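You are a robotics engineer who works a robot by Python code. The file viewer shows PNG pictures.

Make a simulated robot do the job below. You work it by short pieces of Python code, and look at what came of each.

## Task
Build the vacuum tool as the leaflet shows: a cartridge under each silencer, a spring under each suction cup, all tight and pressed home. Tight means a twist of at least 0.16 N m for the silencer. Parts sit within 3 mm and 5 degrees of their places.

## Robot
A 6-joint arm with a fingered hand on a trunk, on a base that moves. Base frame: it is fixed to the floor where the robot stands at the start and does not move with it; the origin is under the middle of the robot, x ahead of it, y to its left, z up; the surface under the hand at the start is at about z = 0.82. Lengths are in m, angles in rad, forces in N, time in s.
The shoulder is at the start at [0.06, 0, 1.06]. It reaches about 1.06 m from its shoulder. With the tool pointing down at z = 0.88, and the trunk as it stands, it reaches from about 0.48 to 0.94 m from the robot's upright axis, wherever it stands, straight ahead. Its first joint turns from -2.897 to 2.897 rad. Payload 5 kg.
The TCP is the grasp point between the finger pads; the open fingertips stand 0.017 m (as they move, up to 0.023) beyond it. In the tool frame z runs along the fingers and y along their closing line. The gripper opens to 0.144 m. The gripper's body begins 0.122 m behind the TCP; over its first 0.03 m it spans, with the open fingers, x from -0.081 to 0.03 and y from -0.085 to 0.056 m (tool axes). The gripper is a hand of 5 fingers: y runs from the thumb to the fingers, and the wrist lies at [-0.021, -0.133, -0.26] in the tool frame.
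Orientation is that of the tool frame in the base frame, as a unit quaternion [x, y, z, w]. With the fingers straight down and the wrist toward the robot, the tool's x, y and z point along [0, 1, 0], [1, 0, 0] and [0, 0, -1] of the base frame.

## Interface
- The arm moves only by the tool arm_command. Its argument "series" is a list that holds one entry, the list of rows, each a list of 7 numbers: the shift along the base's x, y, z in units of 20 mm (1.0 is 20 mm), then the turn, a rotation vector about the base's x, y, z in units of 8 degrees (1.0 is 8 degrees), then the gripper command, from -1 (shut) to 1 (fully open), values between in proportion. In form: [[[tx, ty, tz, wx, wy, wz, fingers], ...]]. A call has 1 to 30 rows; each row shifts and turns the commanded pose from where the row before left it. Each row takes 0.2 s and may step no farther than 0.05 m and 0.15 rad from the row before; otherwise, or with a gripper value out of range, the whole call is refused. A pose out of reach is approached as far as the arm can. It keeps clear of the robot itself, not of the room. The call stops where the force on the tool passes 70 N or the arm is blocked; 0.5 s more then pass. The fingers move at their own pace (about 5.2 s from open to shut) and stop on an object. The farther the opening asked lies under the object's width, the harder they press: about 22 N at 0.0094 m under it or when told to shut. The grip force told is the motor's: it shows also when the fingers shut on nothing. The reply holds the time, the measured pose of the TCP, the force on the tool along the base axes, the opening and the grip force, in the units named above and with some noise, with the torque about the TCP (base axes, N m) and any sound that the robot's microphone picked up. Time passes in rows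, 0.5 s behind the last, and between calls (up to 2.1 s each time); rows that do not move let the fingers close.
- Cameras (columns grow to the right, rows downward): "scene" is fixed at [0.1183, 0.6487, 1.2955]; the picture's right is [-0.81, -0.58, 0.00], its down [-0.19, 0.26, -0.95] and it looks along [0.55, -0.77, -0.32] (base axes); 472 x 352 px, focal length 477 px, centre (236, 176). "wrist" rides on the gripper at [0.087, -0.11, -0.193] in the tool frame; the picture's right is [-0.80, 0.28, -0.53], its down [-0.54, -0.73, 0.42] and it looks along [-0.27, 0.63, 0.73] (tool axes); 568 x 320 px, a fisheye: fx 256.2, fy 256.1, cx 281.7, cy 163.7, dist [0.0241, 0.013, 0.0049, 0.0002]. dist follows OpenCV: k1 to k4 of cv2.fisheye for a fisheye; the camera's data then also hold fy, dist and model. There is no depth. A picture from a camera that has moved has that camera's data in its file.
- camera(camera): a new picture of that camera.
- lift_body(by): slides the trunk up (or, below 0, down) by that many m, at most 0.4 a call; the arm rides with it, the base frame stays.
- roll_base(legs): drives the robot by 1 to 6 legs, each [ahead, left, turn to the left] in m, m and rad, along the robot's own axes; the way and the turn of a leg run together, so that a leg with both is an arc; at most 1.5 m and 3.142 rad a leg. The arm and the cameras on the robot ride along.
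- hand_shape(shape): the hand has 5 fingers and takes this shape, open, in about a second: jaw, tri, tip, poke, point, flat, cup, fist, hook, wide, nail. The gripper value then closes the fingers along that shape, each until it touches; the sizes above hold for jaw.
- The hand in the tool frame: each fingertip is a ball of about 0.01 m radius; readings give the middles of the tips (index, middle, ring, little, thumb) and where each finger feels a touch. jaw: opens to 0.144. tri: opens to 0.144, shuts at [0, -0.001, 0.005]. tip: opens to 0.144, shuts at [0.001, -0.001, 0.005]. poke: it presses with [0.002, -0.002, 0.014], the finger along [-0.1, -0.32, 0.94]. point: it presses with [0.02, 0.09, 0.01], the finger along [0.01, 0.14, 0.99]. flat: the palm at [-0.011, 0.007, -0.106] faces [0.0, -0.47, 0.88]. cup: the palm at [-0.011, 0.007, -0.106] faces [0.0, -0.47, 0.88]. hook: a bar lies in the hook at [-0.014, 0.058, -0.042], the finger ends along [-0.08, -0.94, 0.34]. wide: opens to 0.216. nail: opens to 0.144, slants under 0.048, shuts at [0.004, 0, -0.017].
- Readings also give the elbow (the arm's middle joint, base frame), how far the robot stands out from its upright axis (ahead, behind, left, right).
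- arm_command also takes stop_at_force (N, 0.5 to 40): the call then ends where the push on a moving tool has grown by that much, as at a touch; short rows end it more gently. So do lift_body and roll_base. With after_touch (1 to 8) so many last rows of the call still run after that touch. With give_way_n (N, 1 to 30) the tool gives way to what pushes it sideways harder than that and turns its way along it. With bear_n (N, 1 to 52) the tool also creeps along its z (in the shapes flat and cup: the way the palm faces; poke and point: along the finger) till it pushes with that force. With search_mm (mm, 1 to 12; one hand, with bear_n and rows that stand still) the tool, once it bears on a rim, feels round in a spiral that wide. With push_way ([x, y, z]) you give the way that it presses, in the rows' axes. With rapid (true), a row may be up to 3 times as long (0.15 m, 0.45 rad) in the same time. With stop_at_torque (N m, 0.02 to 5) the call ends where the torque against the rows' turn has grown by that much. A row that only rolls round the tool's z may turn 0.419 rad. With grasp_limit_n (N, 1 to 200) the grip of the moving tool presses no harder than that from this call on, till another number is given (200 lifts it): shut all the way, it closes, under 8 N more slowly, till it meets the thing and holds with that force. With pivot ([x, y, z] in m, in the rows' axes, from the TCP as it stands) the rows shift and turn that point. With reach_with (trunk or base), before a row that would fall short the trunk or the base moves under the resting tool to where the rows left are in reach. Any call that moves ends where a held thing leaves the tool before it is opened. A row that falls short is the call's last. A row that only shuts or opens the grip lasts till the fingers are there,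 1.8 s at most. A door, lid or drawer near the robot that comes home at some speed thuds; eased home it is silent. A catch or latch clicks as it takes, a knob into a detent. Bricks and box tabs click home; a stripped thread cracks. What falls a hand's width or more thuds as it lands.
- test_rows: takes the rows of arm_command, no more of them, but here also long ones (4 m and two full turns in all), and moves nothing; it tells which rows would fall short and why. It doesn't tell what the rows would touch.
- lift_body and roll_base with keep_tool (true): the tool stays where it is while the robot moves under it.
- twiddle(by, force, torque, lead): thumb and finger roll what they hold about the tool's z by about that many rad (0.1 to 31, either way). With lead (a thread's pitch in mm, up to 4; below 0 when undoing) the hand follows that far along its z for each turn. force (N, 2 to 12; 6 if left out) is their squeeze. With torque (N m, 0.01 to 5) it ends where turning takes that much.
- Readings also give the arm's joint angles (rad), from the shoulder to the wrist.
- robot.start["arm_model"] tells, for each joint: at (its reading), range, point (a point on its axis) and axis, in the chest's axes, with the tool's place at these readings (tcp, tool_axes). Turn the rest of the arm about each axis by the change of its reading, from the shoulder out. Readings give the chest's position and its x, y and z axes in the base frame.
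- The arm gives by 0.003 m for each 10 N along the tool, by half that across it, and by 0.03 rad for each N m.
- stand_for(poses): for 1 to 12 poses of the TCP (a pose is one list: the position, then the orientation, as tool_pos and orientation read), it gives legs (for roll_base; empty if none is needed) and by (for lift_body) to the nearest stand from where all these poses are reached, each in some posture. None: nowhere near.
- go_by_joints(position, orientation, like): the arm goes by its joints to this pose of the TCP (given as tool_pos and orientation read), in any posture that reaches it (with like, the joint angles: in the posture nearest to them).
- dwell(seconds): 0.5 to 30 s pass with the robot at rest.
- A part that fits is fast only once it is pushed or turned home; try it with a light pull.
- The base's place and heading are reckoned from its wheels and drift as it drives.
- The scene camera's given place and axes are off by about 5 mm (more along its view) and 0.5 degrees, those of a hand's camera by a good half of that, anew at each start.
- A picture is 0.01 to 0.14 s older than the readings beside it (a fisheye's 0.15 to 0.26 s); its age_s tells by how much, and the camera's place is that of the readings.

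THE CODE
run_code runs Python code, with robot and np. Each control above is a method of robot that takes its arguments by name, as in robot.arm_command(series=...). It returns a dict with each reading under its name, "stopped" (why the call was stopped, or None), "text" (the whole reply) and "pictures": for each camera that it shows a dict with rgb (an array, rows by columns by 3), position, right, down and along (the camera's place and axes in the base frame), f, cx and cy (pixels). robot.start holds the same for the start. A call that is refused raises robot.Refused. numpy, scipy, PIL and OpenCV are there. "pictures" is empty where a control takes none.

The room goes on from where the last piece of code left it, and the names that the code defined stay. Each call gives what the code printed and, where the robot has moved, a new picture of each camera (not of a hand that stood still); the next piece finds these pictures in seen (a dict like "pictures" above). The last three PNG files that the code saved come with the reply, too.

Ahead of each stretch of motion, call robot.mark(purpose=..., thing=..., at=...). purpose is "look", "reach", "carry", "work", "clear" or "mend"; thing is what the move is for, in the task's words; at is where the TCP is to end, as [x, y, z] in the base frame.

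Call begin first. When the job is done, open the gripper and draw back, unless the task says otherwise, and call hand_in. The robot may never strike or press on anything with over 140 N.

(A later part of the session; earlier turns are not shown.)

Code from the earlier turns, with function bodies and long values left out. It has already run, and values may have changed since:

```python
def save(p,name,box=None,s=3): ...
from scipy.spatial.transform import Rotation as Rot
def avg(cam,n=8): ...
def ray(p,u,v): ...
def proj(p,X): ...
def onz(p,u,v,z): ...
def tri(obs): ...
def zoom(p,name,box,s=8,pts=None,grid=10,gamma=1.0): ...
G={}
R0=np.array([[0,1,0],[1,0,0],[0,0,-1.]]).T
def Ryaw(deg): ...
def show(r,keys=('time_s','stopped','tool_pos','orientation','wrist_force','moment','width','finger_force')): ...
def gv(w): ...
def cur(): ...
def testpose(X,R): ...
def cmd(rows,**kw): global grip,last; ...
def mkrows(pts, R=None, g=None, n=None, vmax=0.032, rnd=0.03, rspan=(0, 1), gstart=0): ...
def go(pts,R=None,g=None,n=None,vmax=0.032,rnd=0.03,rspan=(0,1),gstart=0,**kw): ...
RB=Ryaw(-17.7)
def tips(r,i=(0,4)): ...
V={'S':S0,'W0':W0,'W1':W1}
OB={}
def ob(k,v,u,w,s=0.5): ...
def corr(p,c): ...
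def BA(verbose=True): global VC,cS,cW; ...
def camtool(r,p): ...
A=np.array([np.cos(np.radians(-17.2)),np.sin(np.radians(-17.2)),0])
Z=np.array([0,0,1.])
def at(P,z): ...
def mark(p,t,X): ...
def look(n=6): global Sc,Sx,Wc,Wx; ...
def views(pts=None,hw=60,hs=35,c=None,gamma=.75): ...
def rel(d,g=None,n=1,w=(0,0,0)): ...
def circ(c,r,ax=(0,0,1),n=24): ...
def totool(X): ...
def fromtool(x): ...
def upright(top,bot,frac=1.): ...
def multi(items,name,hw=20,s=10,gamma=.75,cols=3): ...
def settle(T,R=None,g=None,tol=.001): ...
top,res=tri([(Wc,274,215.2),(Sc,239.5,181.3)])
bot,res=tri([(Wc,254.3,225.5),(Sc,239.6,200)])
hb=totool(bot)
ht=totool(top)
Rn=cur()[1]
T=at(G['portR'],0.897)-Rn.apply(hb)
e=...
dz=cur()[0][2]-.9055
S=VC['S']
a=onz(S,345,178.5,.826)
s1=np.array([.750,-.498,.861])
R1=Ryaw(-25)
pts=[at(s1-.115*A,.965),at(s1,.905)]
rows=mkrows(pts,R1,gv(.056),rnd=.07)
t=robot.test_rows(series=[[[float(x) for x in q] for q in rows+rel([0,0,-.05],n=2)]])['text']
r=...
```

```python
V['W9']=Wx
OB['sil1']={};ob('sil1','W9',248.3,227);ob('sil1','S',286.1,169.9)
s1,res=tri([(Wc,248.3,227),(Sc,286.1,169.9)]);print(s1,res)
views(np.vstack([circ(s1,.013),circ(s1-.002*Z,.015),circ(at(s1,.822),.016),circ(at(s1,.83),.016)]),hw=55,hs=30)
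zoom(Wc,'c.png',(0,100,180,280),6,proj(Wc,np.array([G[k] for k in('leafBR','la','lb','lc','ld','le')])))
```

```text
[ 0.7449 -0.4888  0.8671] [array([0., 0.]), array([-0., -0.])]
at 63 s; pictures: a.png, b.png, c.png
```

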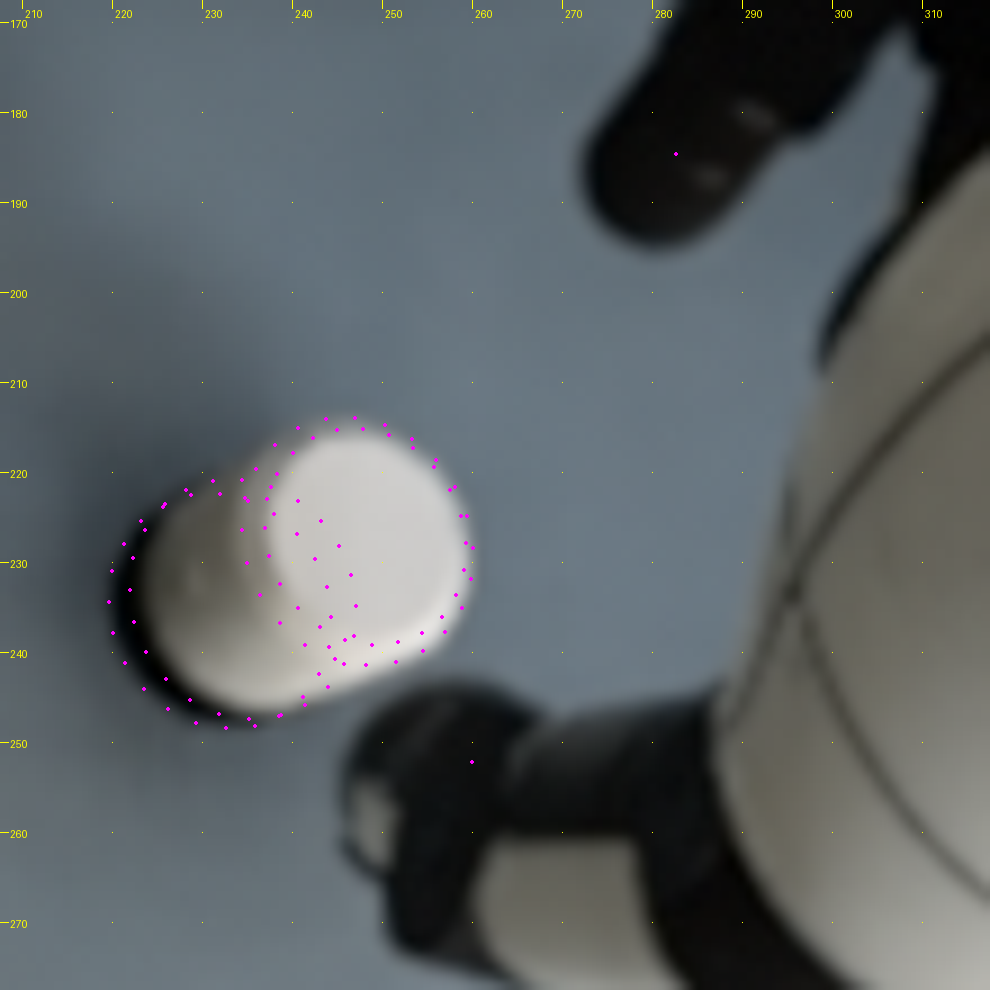

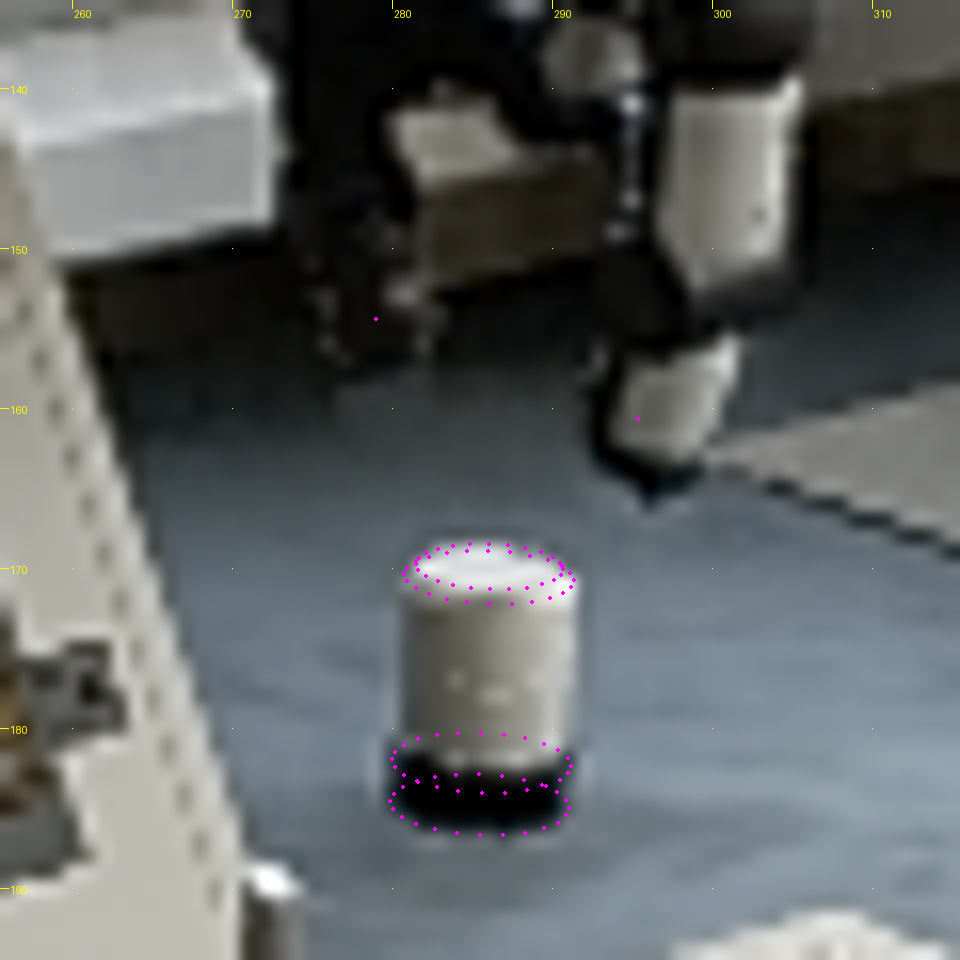

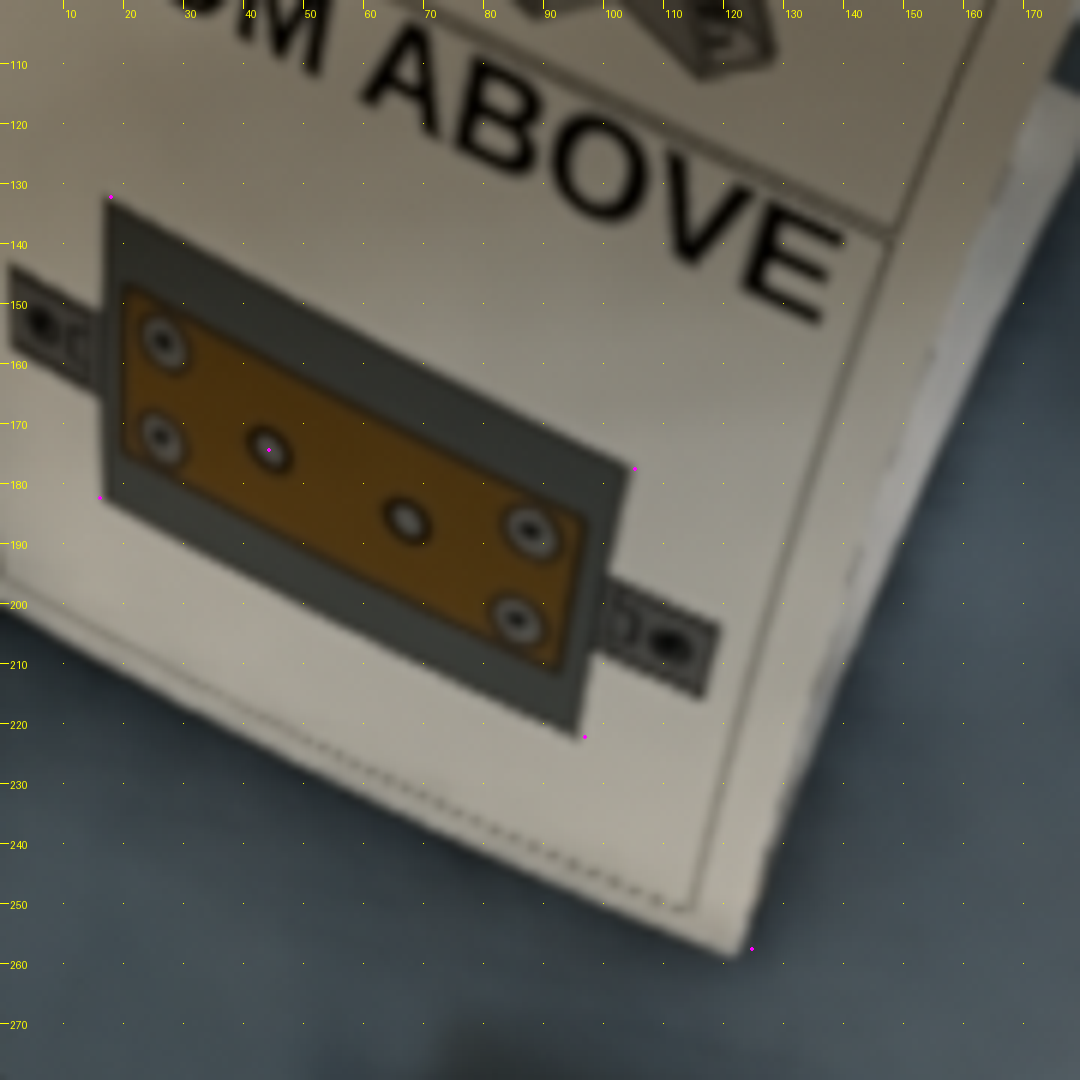

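```python
G['sil1']=s1
for k,(u,v) in {'la':(17,132.3),'lb':(16.3,182.5),'lc':(96,222.8),'ld':(104.7,177.3),'le':(44.2,174.4)}.items(): ob(k,'W9',u,v)
PO=np.array([0.0,0.0,0.0048])
def grab(C,R,w_open,force,thing,via=.02,n=None,tol=.0012):
    T=np.array(C)-R.apply(PO);mark('reach',thing,T)
    r=go([T+[0,0,via],T],R,gv(w_open),n=n)
    ft=np.array(r['fingertips']);e=T-cur()[0];print('err',e,'tips',ft[0],ft[4])
    if abs(ft[0,0]-ft[4,0])>.004 or r['stopped'] or np.linalg.norm(r['wrist_force'])>4: print('NOT closing');return False
    e[2]*=.5
    rows=(rel(e*.7) if np.linalg.norm(e[:2])>tol else [])+rel([0,0,0],-1)
    r=cmd(rows,grasp_limit_n=force);show(r);print(r['fingertips'][0],r['fingertips'][4],r.get('touch'),'obj in tool',totool(C));return True
grab(at(s1,.8545),R1,.046,12,'silencer')
look();views(np.vstack([circ(s1,.013),circ(at(s1,.823),.0155)]),hw=50,hs=25)
```

```text
{'time_s': 64.4, 'stopped': None, 'tool_pos': [0.7456, -0.4895, 0.8585], 'orientation': [0.845, 0.535, 0.0, 0.002], 'wrist_force': [0.0, -0.2, 0.4], 'moment': [0.04, 0.06, 0.01], 'width': 0.0459, 'finger_force': 0.1}
err [-0.0007  0.0007  0.0008] tips [-0.0002  0.0331  0.0058] [-0.0003 -0.0343  0.0042]
{'time_s': 66.1, 'stopped': None, 'tool_pos': [0.7455, -0.4895, 0.8586], 'orientation': [0.845, 0.535, 0.0, 0.002], 'wrist_force': [0.3, 0.0, 0.3], 'moment': [-0.01, 0.02, 0.01], 'width': 0.0219, 'finger_force': 12.0}
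[0.002, 0.0203, 0.0064] [-0.0001, -0.0258, 0.0037] [[0.0, 0.0132, 0.0067], None, None, None, [0.001, -0.0172, 0.0039]] obj in tool [ 0.0003 -0.0008  0.0041]
at 66 s; pictures: scene, wrist, a.png, b.png
```

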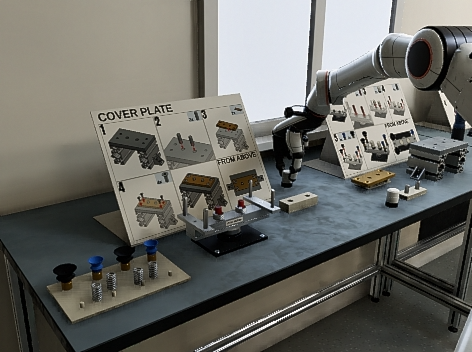

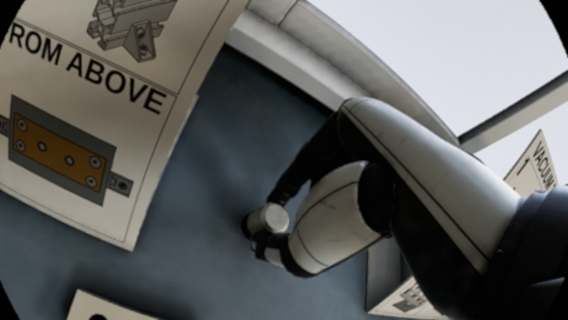

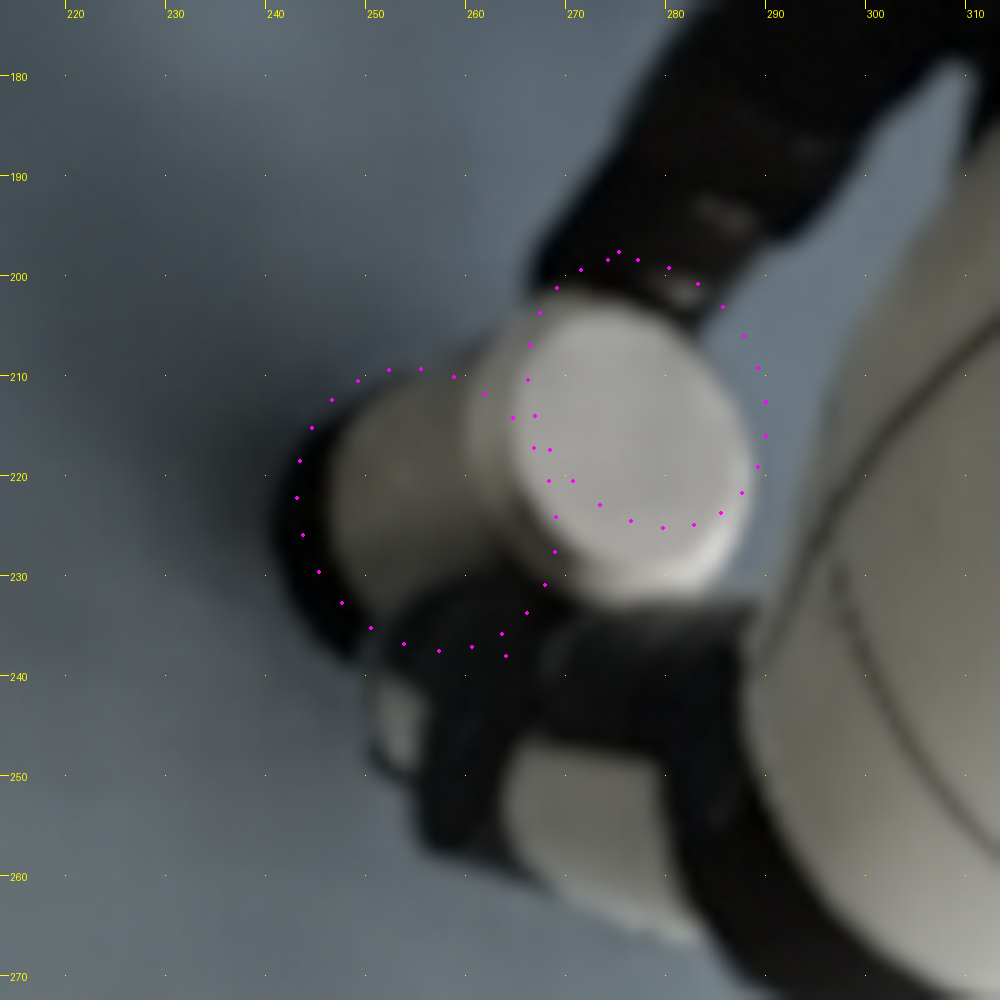

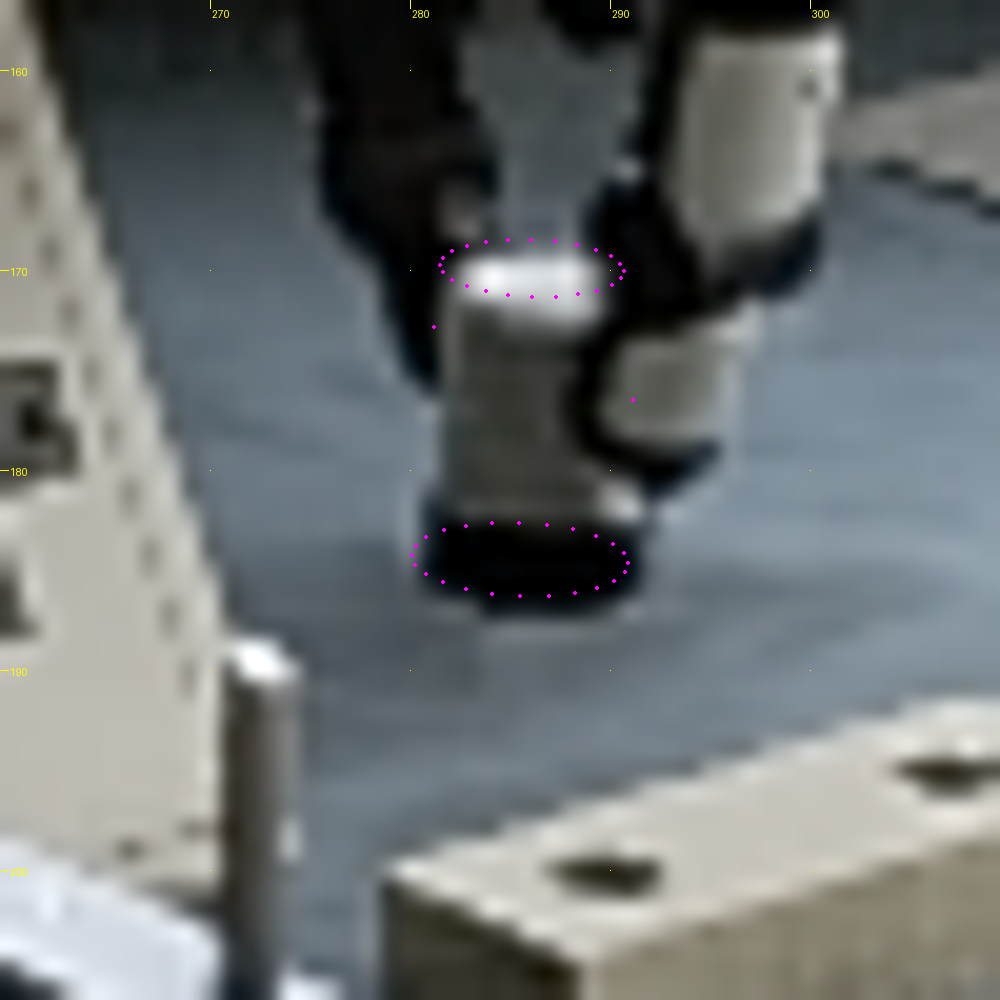

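```python
p,_=cur()
hb=np.array([0.0005,-.003,.0355]);ht=np.array([0.0005,-.004,-.0085])
T=at(G['portL'],.917)-RB.apply(hb)
mark('carry','silencer',T)
r=go([at(p,.93),at(p-.125*A,.988),at(T,.988),T],RB,rnd=.06,rspan=(.15,.8));print(r['text'])
look();views(np.vstack([circ(fromtool(ht),.013),circ(fromtool(hb),.0155),circ(G['portL'],.0115)]),hw=50,hs=28)
```

```text
{'time_s': 72.7, 'stopped': None, 'tool_pos': [0.6835, -0.0867, 0.9535], 'orientation': [0.807, 0.591, 0.0, -0.002], 'wrist_force': [-0.3, -0.6, -0.4], 'moment': [-0.01, 0.03, -0.01], 'width': 0.0217, 'finger_force': 11.7}
time_s: 72.7
tool_pos: [0.6835, -0.0867, 0.9535]
orientation: [0.807, 0.591, 0.0, -0.002]
wrist_force: [-0.3, -0.6, -0.4]
moment: [-0.01, 0.03, -0.01]
width: 0.0217
finger_force: 11.7
shape: tip
fingertips: [[0.002, 0.0203, 0.0064], [-0.0116, -0.0032, -0.083], [-0.0365, -0.0056, -0.0926], [-0.0521, -0.008, -0.1001], [-0.0001, -0.0258, 0.0037]]
touch: [[0.0006, 0.0137, 0.0055], -, -, -, [0.0008, -0.0172, 0.0037]]
joint angles: [0.136, 0.243, 0.0, 1.876, -0.379, 0.461, 0.262]
elbow: [0.1811, -0.0136, 1.3957]
joints allow a turn about the tool's z of: [2.269, 0.0]
trunk travel left (down, up): [-0.469, 0.121]
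robot x, y, heading: [-0.0023, 0.0012, 0.005]
stands out: [0.744, 0.319, 0.319, 0.319]
chest position: [0.001, 0.0006, 1.06]
chest axes: [[1.0, 0.0, -0.0011], [0.0, 1.0, -0.0002], [0.0011, 0.0002, 1.0]]
at 73 s; pictures: scene, wrist, a.png, b.png
```

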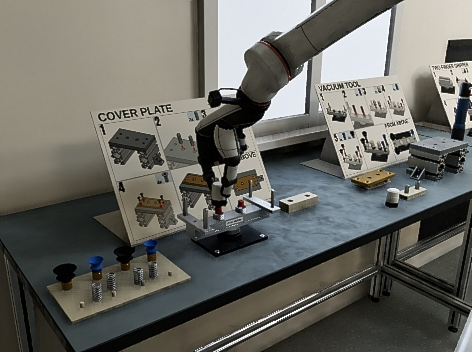

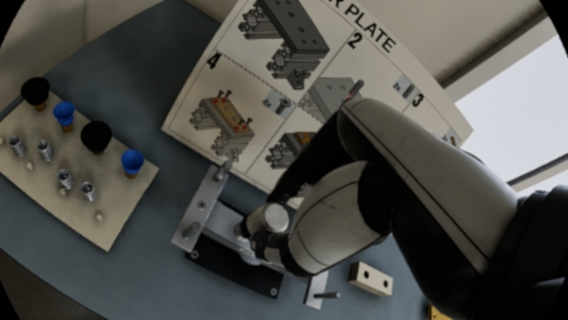

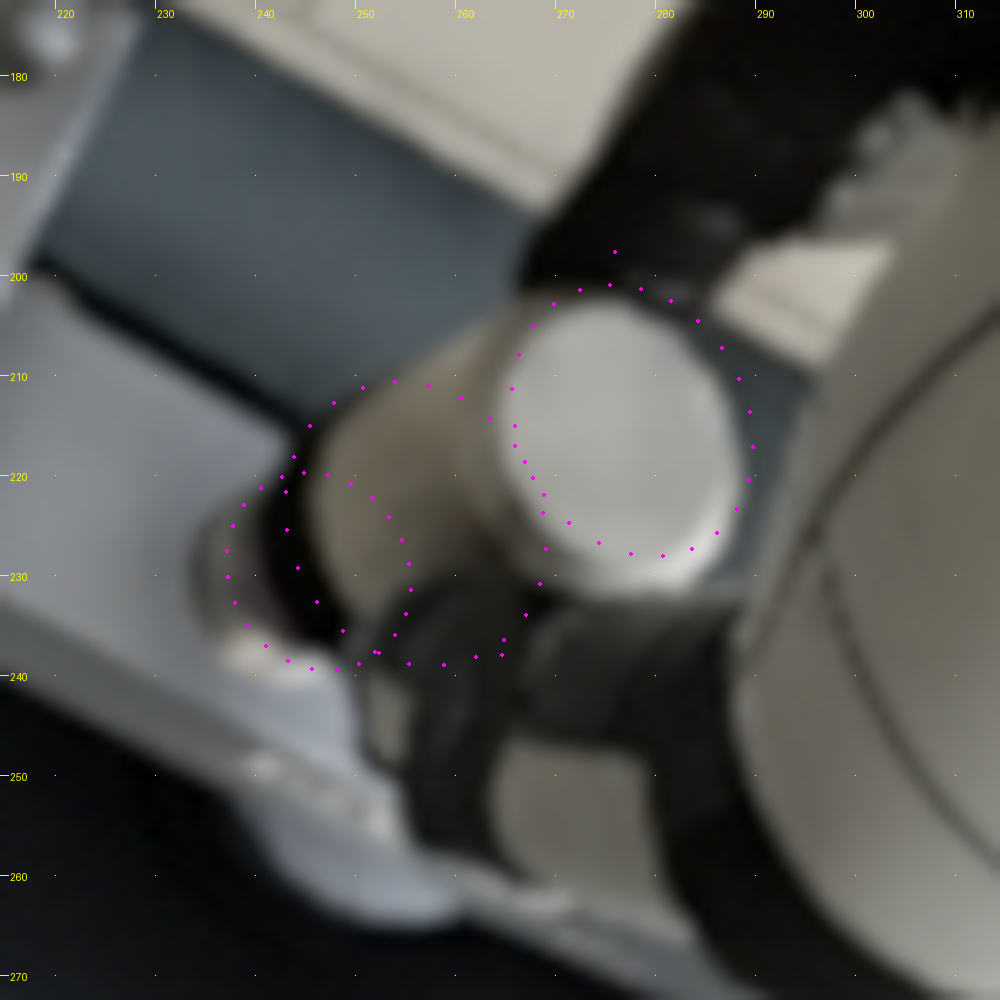

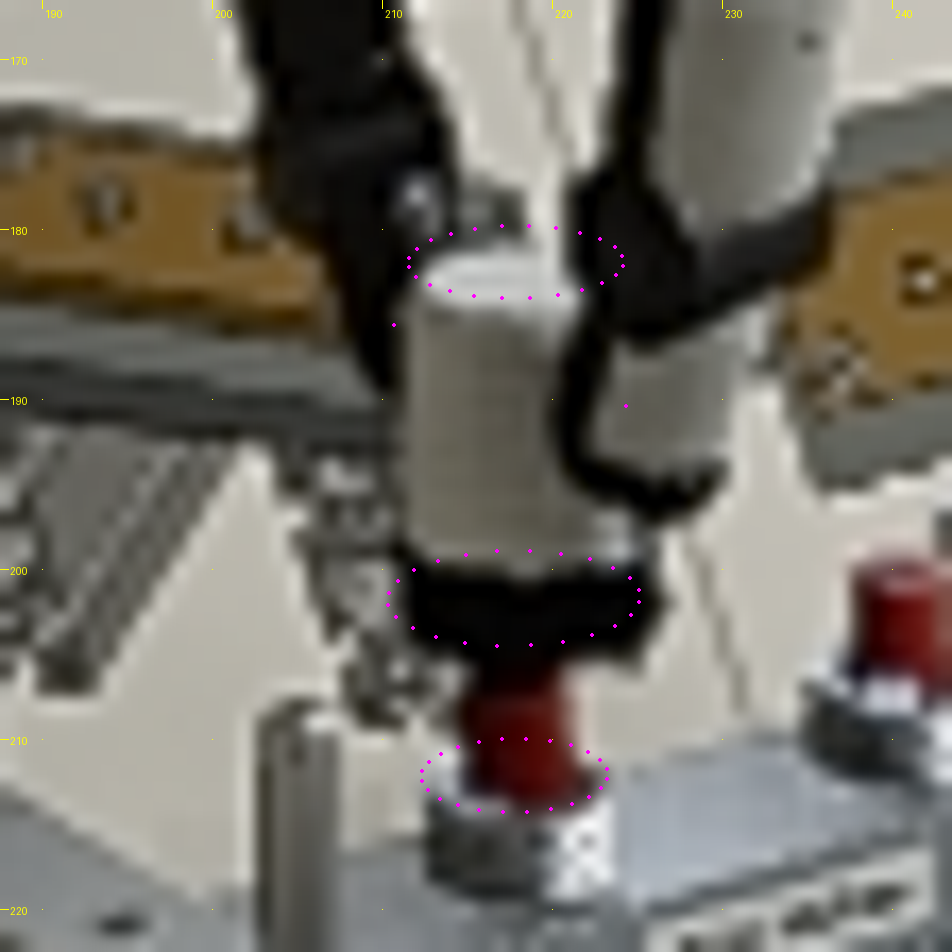

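```python
top,res=tri([(Wc,276.2,215.8),(Sc,218.3,183.1)]);print(top,res)
bot,res=tri([(Wc,254,225),(Sc,218.6,202.6)]);print(bot,res,G['portL'])
ax=top-bot;ax/=np.linalg.norm(ax)
views(np.vstack([circ(top,.0125,ax),circ(top-.003*ax,.0148,ax),circ(bot,.0155,ax),circ(bot+.008*ax,.0155,ax)]),hw=50,hs=28)
```

```text
[ 0.6788 -0.0847  0.9597] [array([0.2, 0.3]), array([-0.2,  0. ])]
[ 0.6792 -0.084   0.9166] [array([0.7, 1.1]), array([-0.7,  0. ])] [ 0.6804 -0.0847  0.8946]
at 73 s; pictures: a.png, b.png
```

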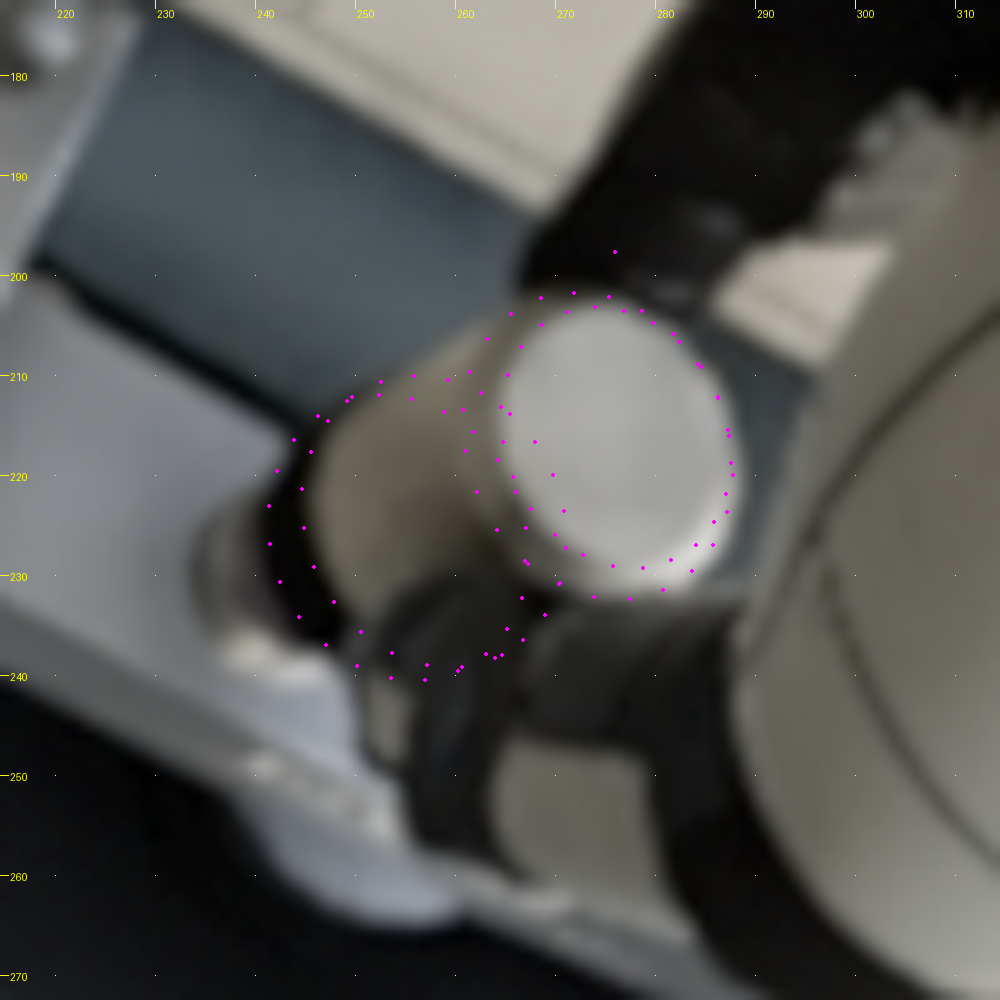

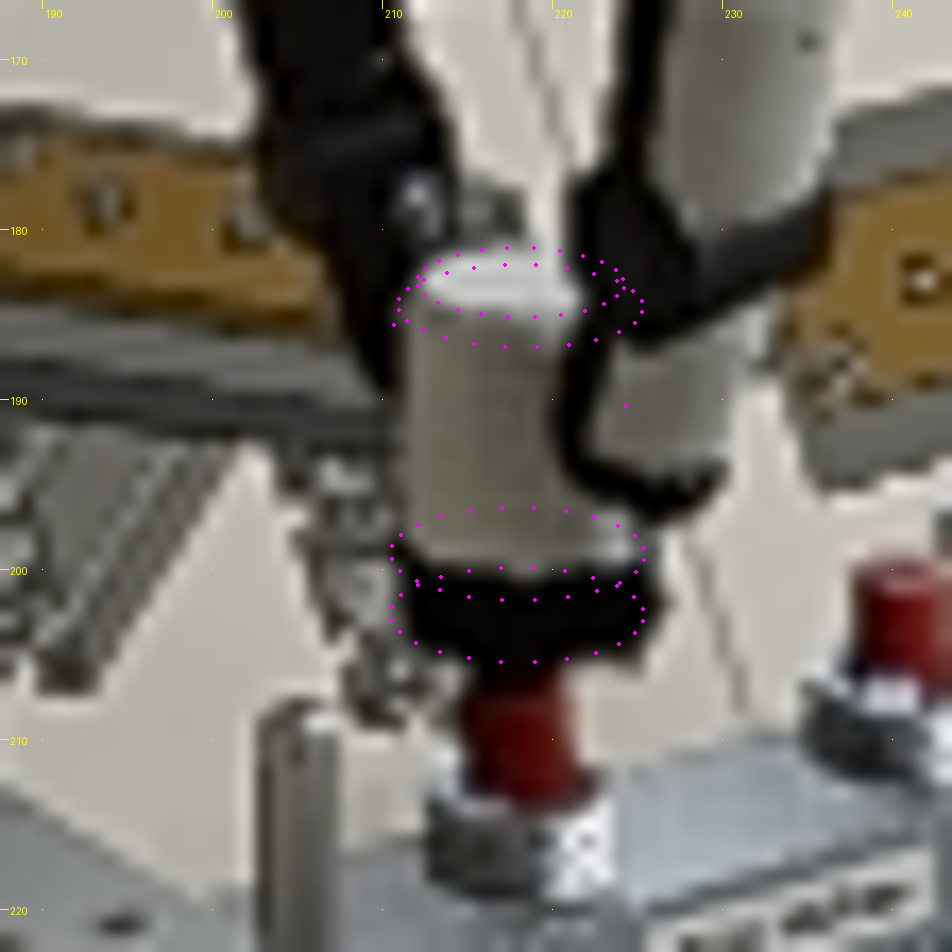

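```python
bot=np.array([.6789,-.0843,.9166]);hb=totool(bot);ht=totool(top);Rn=cur()[1]
T=at(G['portL'],0.900)-Rn.apply(hb)
mark('carry','silencer',T-.008*Z)
r=go([T],None,n=3);e=G['portL']-fromtool(hb);print(fromtool(hb),e)
e[2]=0
if np.linalg.norm(e)<0.001: e*=0
r=cmd(rel(e*.6+[0,0,-.002])+rel([0,0,-.016],n=8),stop_at_force=4);print(r['text']);print(fromtool(hb),fromtool(ht))
look();views(np.vstack([circ(fromtool(ht),.0125),circ(fromtool(hb),.0155)]),hw=50,hs=28)
```

```text
{'time_s': 73.5, 'stopped': None, 'tool_pos': [0.6841, -0.0863, 0.9346], 'orientation': [0.807, 0.591, -0.001, -0.003], 'wrist_force': [-0.4, 0.0, -0.5], 'moment': [-0.05, 0.04, -0.03], 'width': 0.0217, 'finger_force': 12.0}
[ 0.6794 -0.0839  0.8977] [ 0.001  -0.0008 -0.0031]
time_s: 75.6
tool_pos: [0.6859, -0.0874, 0.923]
orientation: [0.807, 0.591, 0.0, -0.001]
wrist_force: [2.5, -1.9, -1.1]
moment: [-0.02, -0.09, -0.02]
width: 0.0211
finger_force: 12.1
shape: tip
fingertips: [[-0.0002, 0.0211, 0.0065], [-0.0116, -0.0032, -0.083], [-0.0365, -0.0056, -0.0926], [-0.0521, -0.008, -0.1001], [-0.0008, -0.0237, 0.0039]]
touch: [[-0.0005, 0.0143, 0.0061], -, -, -, [0.0003, -0.0156, 0.0042]]
joint angles: [0.138, 0.284, 0.0, 1.897, -0.405, 0.387, 0.328]
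elbow: [0.196, -0.0194, 1.3871]
joints allow a turn about the tool's z of: [0.0, 0.0]
trunk travel left (down, up): [-0.469, 0.121]
robot x, y, heading: [-0.0023, 0.0012, 0.005]
stands out: [0.745, 0.319, 0.319, 0.319]
chest position: [0.0013, 0.0004, 1.06]
chest axes: [[1.0, 0.0, -0.0013], [0.0, 1.0, 0.0], [0.0013, 0.0, 1.0]]
stopped in row 8: the force on the tool changed by as much as was asked; the commanded pose now lies on the row's line, as far along as the tool got
[ 0.6813 -0.0851  0.8861] [ 0.6812 -0.0853  0.9292]
at 76 s; pictures: scene, wrist, a.png, b.png
```

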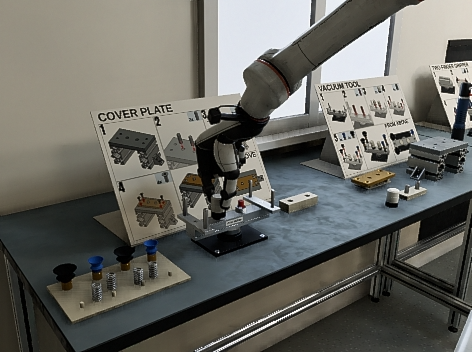

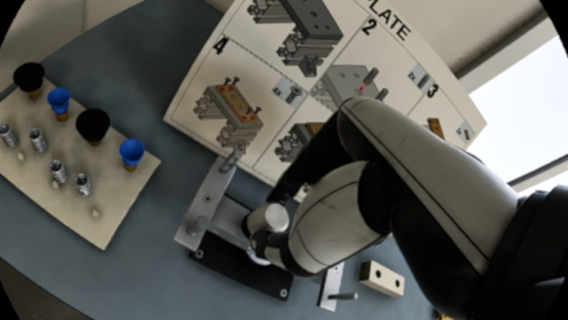

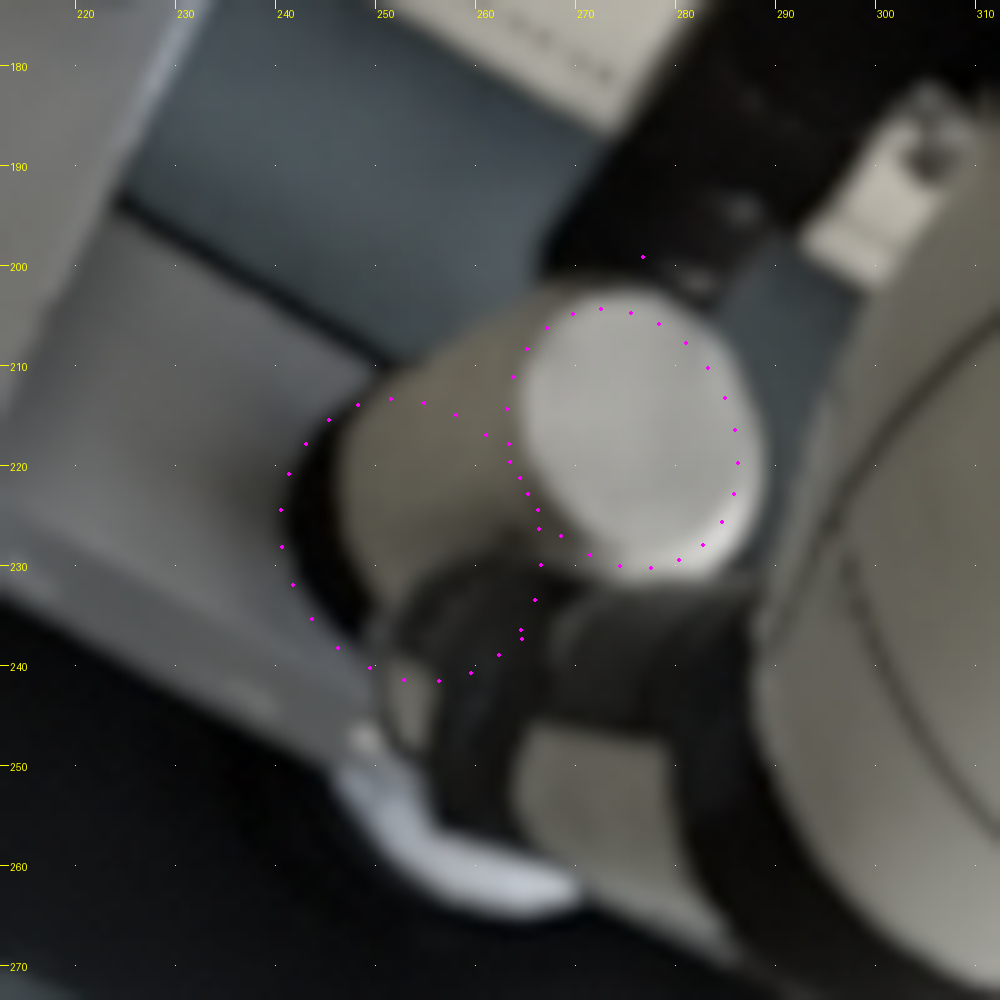

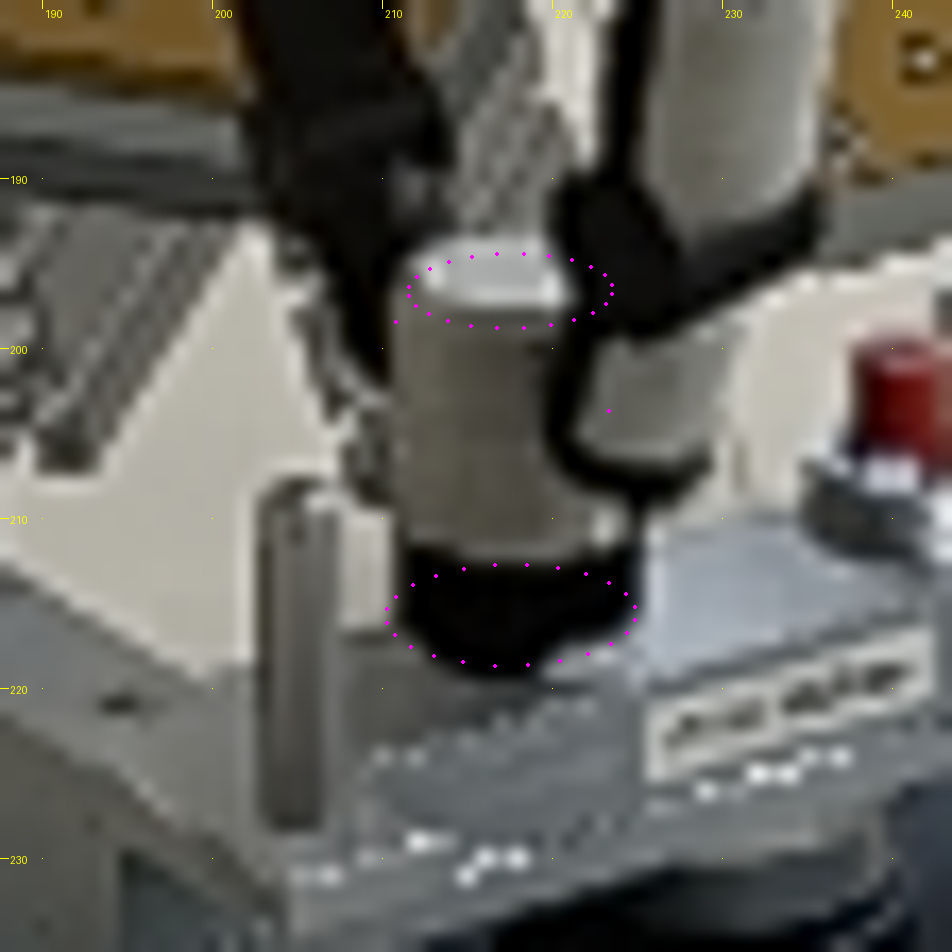

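```python
PO=np.array([0.0013,-0.0036,0.0048])
mark('work','silencer',cur()[0]-.004*Z)
r=robot.twiddle(by=16,force=10,torque=0.22,lead=2.0);last=r;print(r['text'])
look();views(np.vstack([circ(at(G['portL'],.926),.0125),circ(at(G['portL'],.883),.0155)]),hw=50,hs=28)
```

```text
time_s: 127.4
tool_pos: [0.6851, -0.0864, 0.9204]
orientation: [0.81, 0.587, -0.002, -0.001]
wrist_force: [0.8, 1.1, -0.1]
moment: [-0.02, 0.02, 0.01]
width: 0.0471
finger_force: 0.1
shape: tip
fingertips: [[-0.0003, 0.0332, 0.0063], [-0.0123, -0.0051, -0.0672], [-0.035, -0.0096, -0.0787], [-0.0516, -0.0122, -0.0878], [0.0002, -0.0353, 0.0036]]
joint angles: [0.131, 0.293, 0.0, 1.899, -0.445, 0.386, 0.38]
elbow: [0.1967, -0.0226, 1.3877]
trunk travel left (down, up): [-0.469, 0.121]
robot x, y, heading: [-0.0023, 0.0012, 0.005]
stands out: [0.755, 0.319, 0.319, 0.319]
chest position: [0.0011, 0.0006, 1.06]
chest axes: [[1.0, 0.0, -0.0011], [0.0, 1.0, -0.0002], [0.0011, 0.0002, 1.0]]
fingers rolled: 15.638
strokes: 21
stopped: the twist at the wrist rose to the torque asked for
at 127 s; pictures: scene, wrist, a.png, b.png
```

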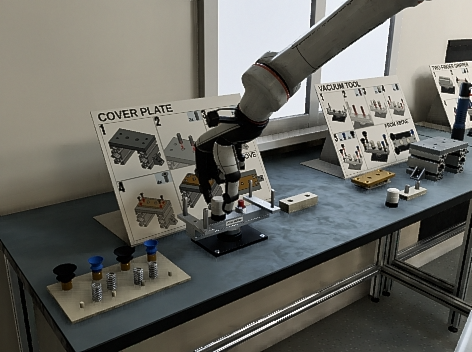

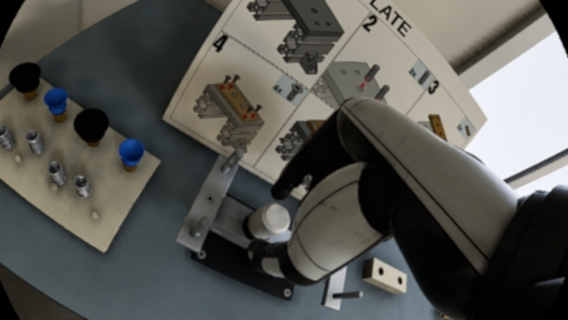

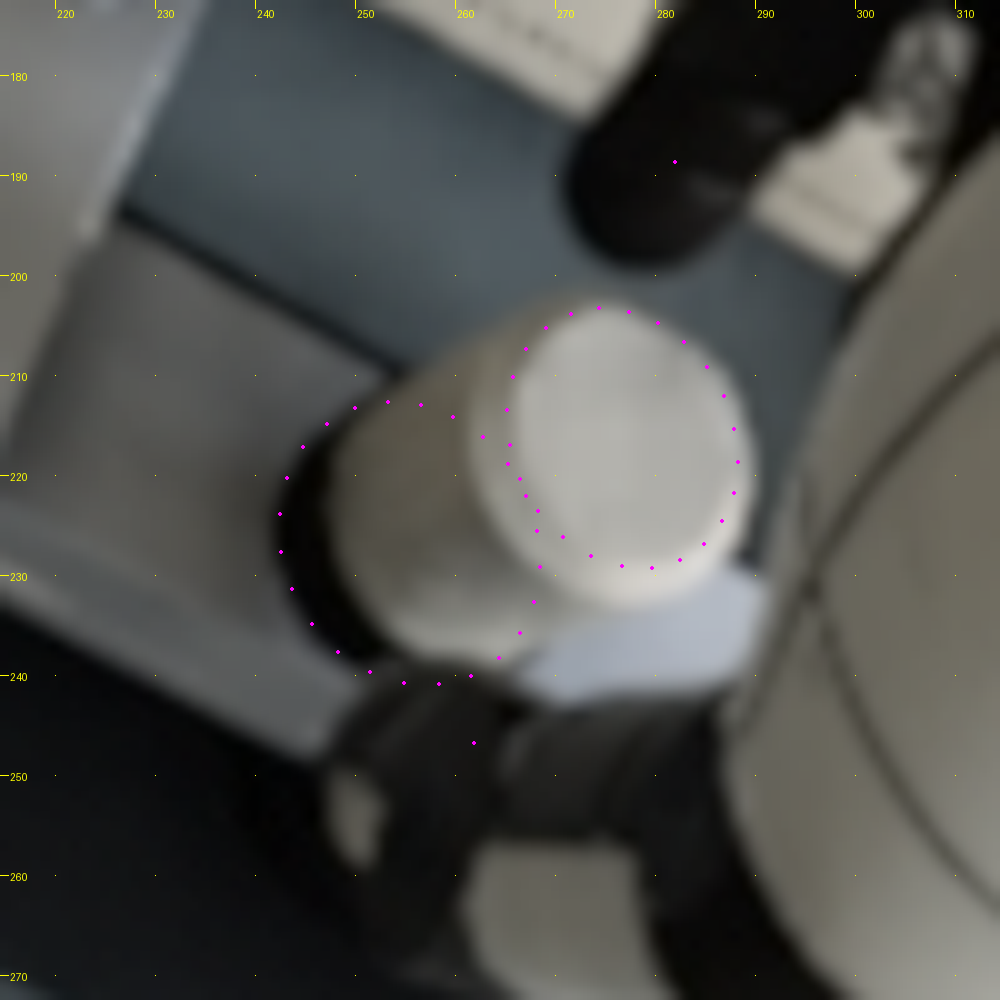

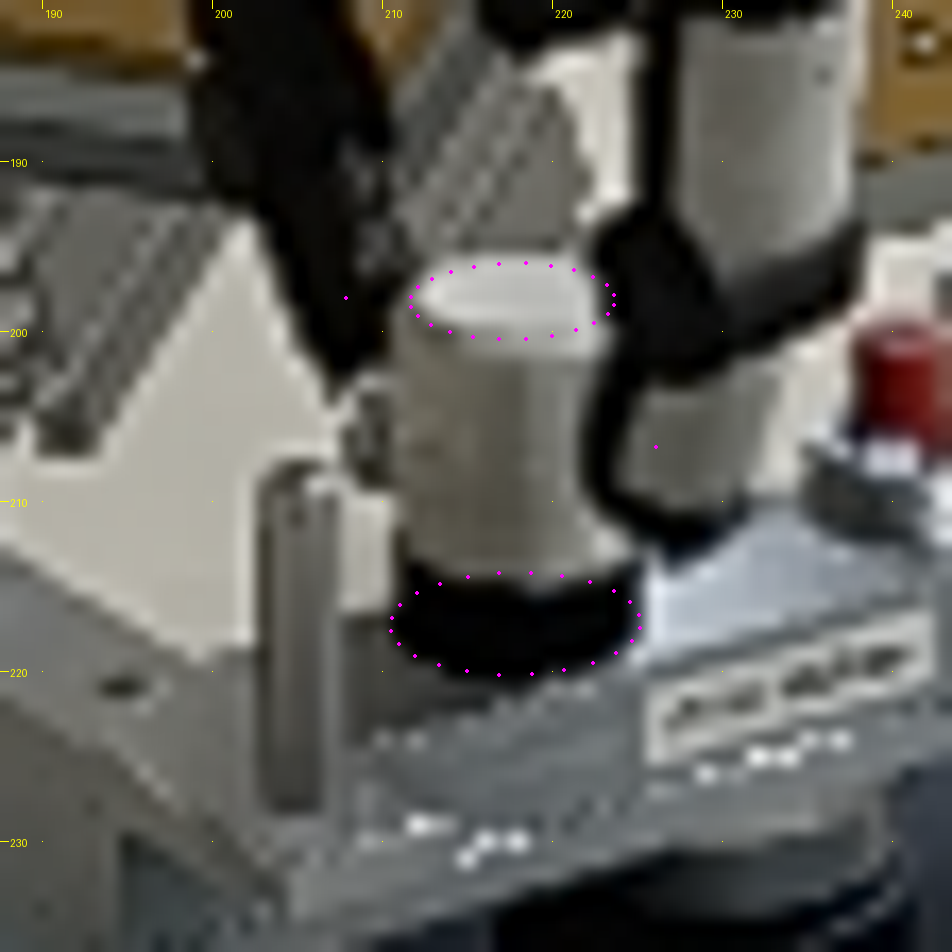

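```python
Wa=Wc
mark('work','silencer',cur()[0])
r=cmd(rel([0,0,0],-1),grasp_limit_n=20);show(r)
r=cmd(rel([0,0,0],n=16,w=(0,0,-16)),stop_at_torque=0.21);print(r['text']);print((cur()[1]*Rot.from_matrix(R0).inv()).as_rotvec(degrees=True))
```

```text
{'time_s': 129.3, 'stopped': None, 'tool_pos': [0.6854, -0.0862, 0.9201], 'orientation': [0.81, 0.587, -0.002, -0.001], 'wrist_force': [1.4, 0.2, -0.5], 'moment': [0.01, -0.04, -0.02], 'width': 0.0237, 'finger_force': 19.9}
time_s: 133.6
tool_pos: [0.6863, -0.0856, 0.9188]
orientation: [0.856, 0.517, 0.003, 0.002]
wrist_force: [0.9, 0.6, 1.0]
moment: [-0.03, -0.03, 0.22]
width: 0.0232
finger_force: 19.6
shape: tip
fingertips: [[0.0022, 0.019, 0.0058], [-0.0119, -0.0028, -0.084], [-0.0343, -0.0065, -0.0931], [-0.0527, -0.0075, -0.1], [0.0001, -0.0253, 0.0046]]
touch: [[0.0005, 0.0131, 0.0055], -, -, -, [-0.0013, -0.0155, 0.0042]]
joint angles: [0.086, 0.298, 0.0, 1.895, -0.749, 0.468, 0.794]
elbow: [0.2, -0.0127, 1.3818]
joints allow a turn about the tool's z of: [2.269, 0.0]
trunk travel left (down, up): [-0.469, 0.121]
robot x, y, heading: [-0.0023, 0.0012, 0.005]
stands out: [0.747, 0.319, 0.319, 0.319]
chest position: [0.0011, 0.0007, 1.06]
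chest axes: [[1.0, 0.0, -0.0011], [0.0, 1.0, -0.0003], [0.0011, 0.0003, 1.0]]
stopped in row 11: the torque grew by the amount asked; the commanded pose is now the measured one
[  0.0818  -0.4091 -27.7383]
at 134 s; pictures: scene, wrist
```

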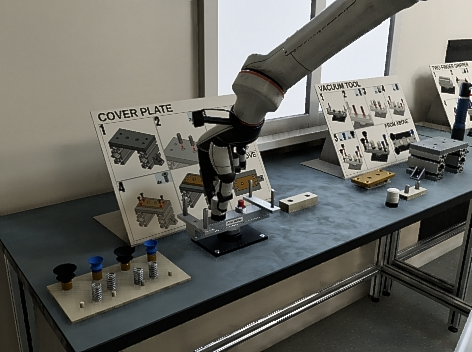

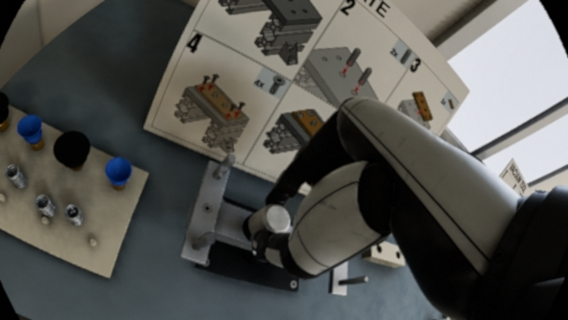

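```python
s2=onz(VC['S'],393,189.6,.8665);print(s2)
R2=Ryaw(-25);p,_=cur()
rows=rel([0,0,0],gv(.05))+mkrows([at(p,.975),at(s2,.975),at(s2,.905)],R2,gv(.056),rnd=.05,rspan=(.15,.8))
t=robot.test_rows(series=[[[float(x) for x in q] for q in rows[1:]]])['text'];print(len(rows),t[:200])
print(testpose(at(s2,.858),R2)['text'][:100])
if t.startswith('every'):
    mark('clear','silencer',at(p,.975));cmd(rows[:1])
    mark('reach','silencer',at(s2,.859))
    r=cmd(rows[1:]);print(r['text'])
    look();views(np.vstack([circ(s2,.0125),circ(at(s2,.823),.0155)]),hw=60,hs=30)
    zoom(Wc,'c.png',(0,0,568,320),3,grid=20)
```

```text
[ 0.4464 -0.5116  0.8665]
29 every row is in reach
fingertips at the last pose, as now bent (base frame): [[0.465, -0.518, 0.899], [0.439, -0.521, 0.989], [0.426, -0.541, 0.998], [0.417, -0.555, 1.005], [0.424, -0.501, 0.901]]
every row is in reach
fingertips at the last pose, as now bent (base frame): [[0.465, -0.518, 0.852]
time_s: 141.9
tool_pos: [0.4459, -0.5113, 0.9062]
orientation: [0.846, 0.534, 0.002, 0.0]
wrist_force: [0.5, 0.4, -0.7]
moment: [-0.02, -0.02, 0.02]
width: 0.0567
finger_force: 0.1
shape: tip
fingertips: [[0.0007, 0.0381, 0.0052], [-0.0127, -0.0051, -0.0673], [-0.035, -0.0097, -0.0792], [-0.052, -0.0116, -0.0883], [0.0005, -0.0383, 0.004]]
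joint angles: [1.075, 0.415, 0.0, 1.763, 0.595, 0.634, -1.368]
elbow: [0.1452, -0.155, 1.3698]
joints allow a turn about the tool's z of: [0.175, -1.571]
trunk travel left (down, up): [-0.469, 0.121]
robot x, y, heading: [-0.0023, 0.0012, 0.005]
stands out: [0.518, 0.319, 0.319, 0.606]
chest position: [-0.0001, -0.0006, 1.0609]
chest axes: [[1.0, 0.0, -0.0005], [0.0, 1.0, 0.001], [0.0005, -0.001, 1.0]]
at 142 s; pictures: scene, wrist, a.png, b.png, c.png
```

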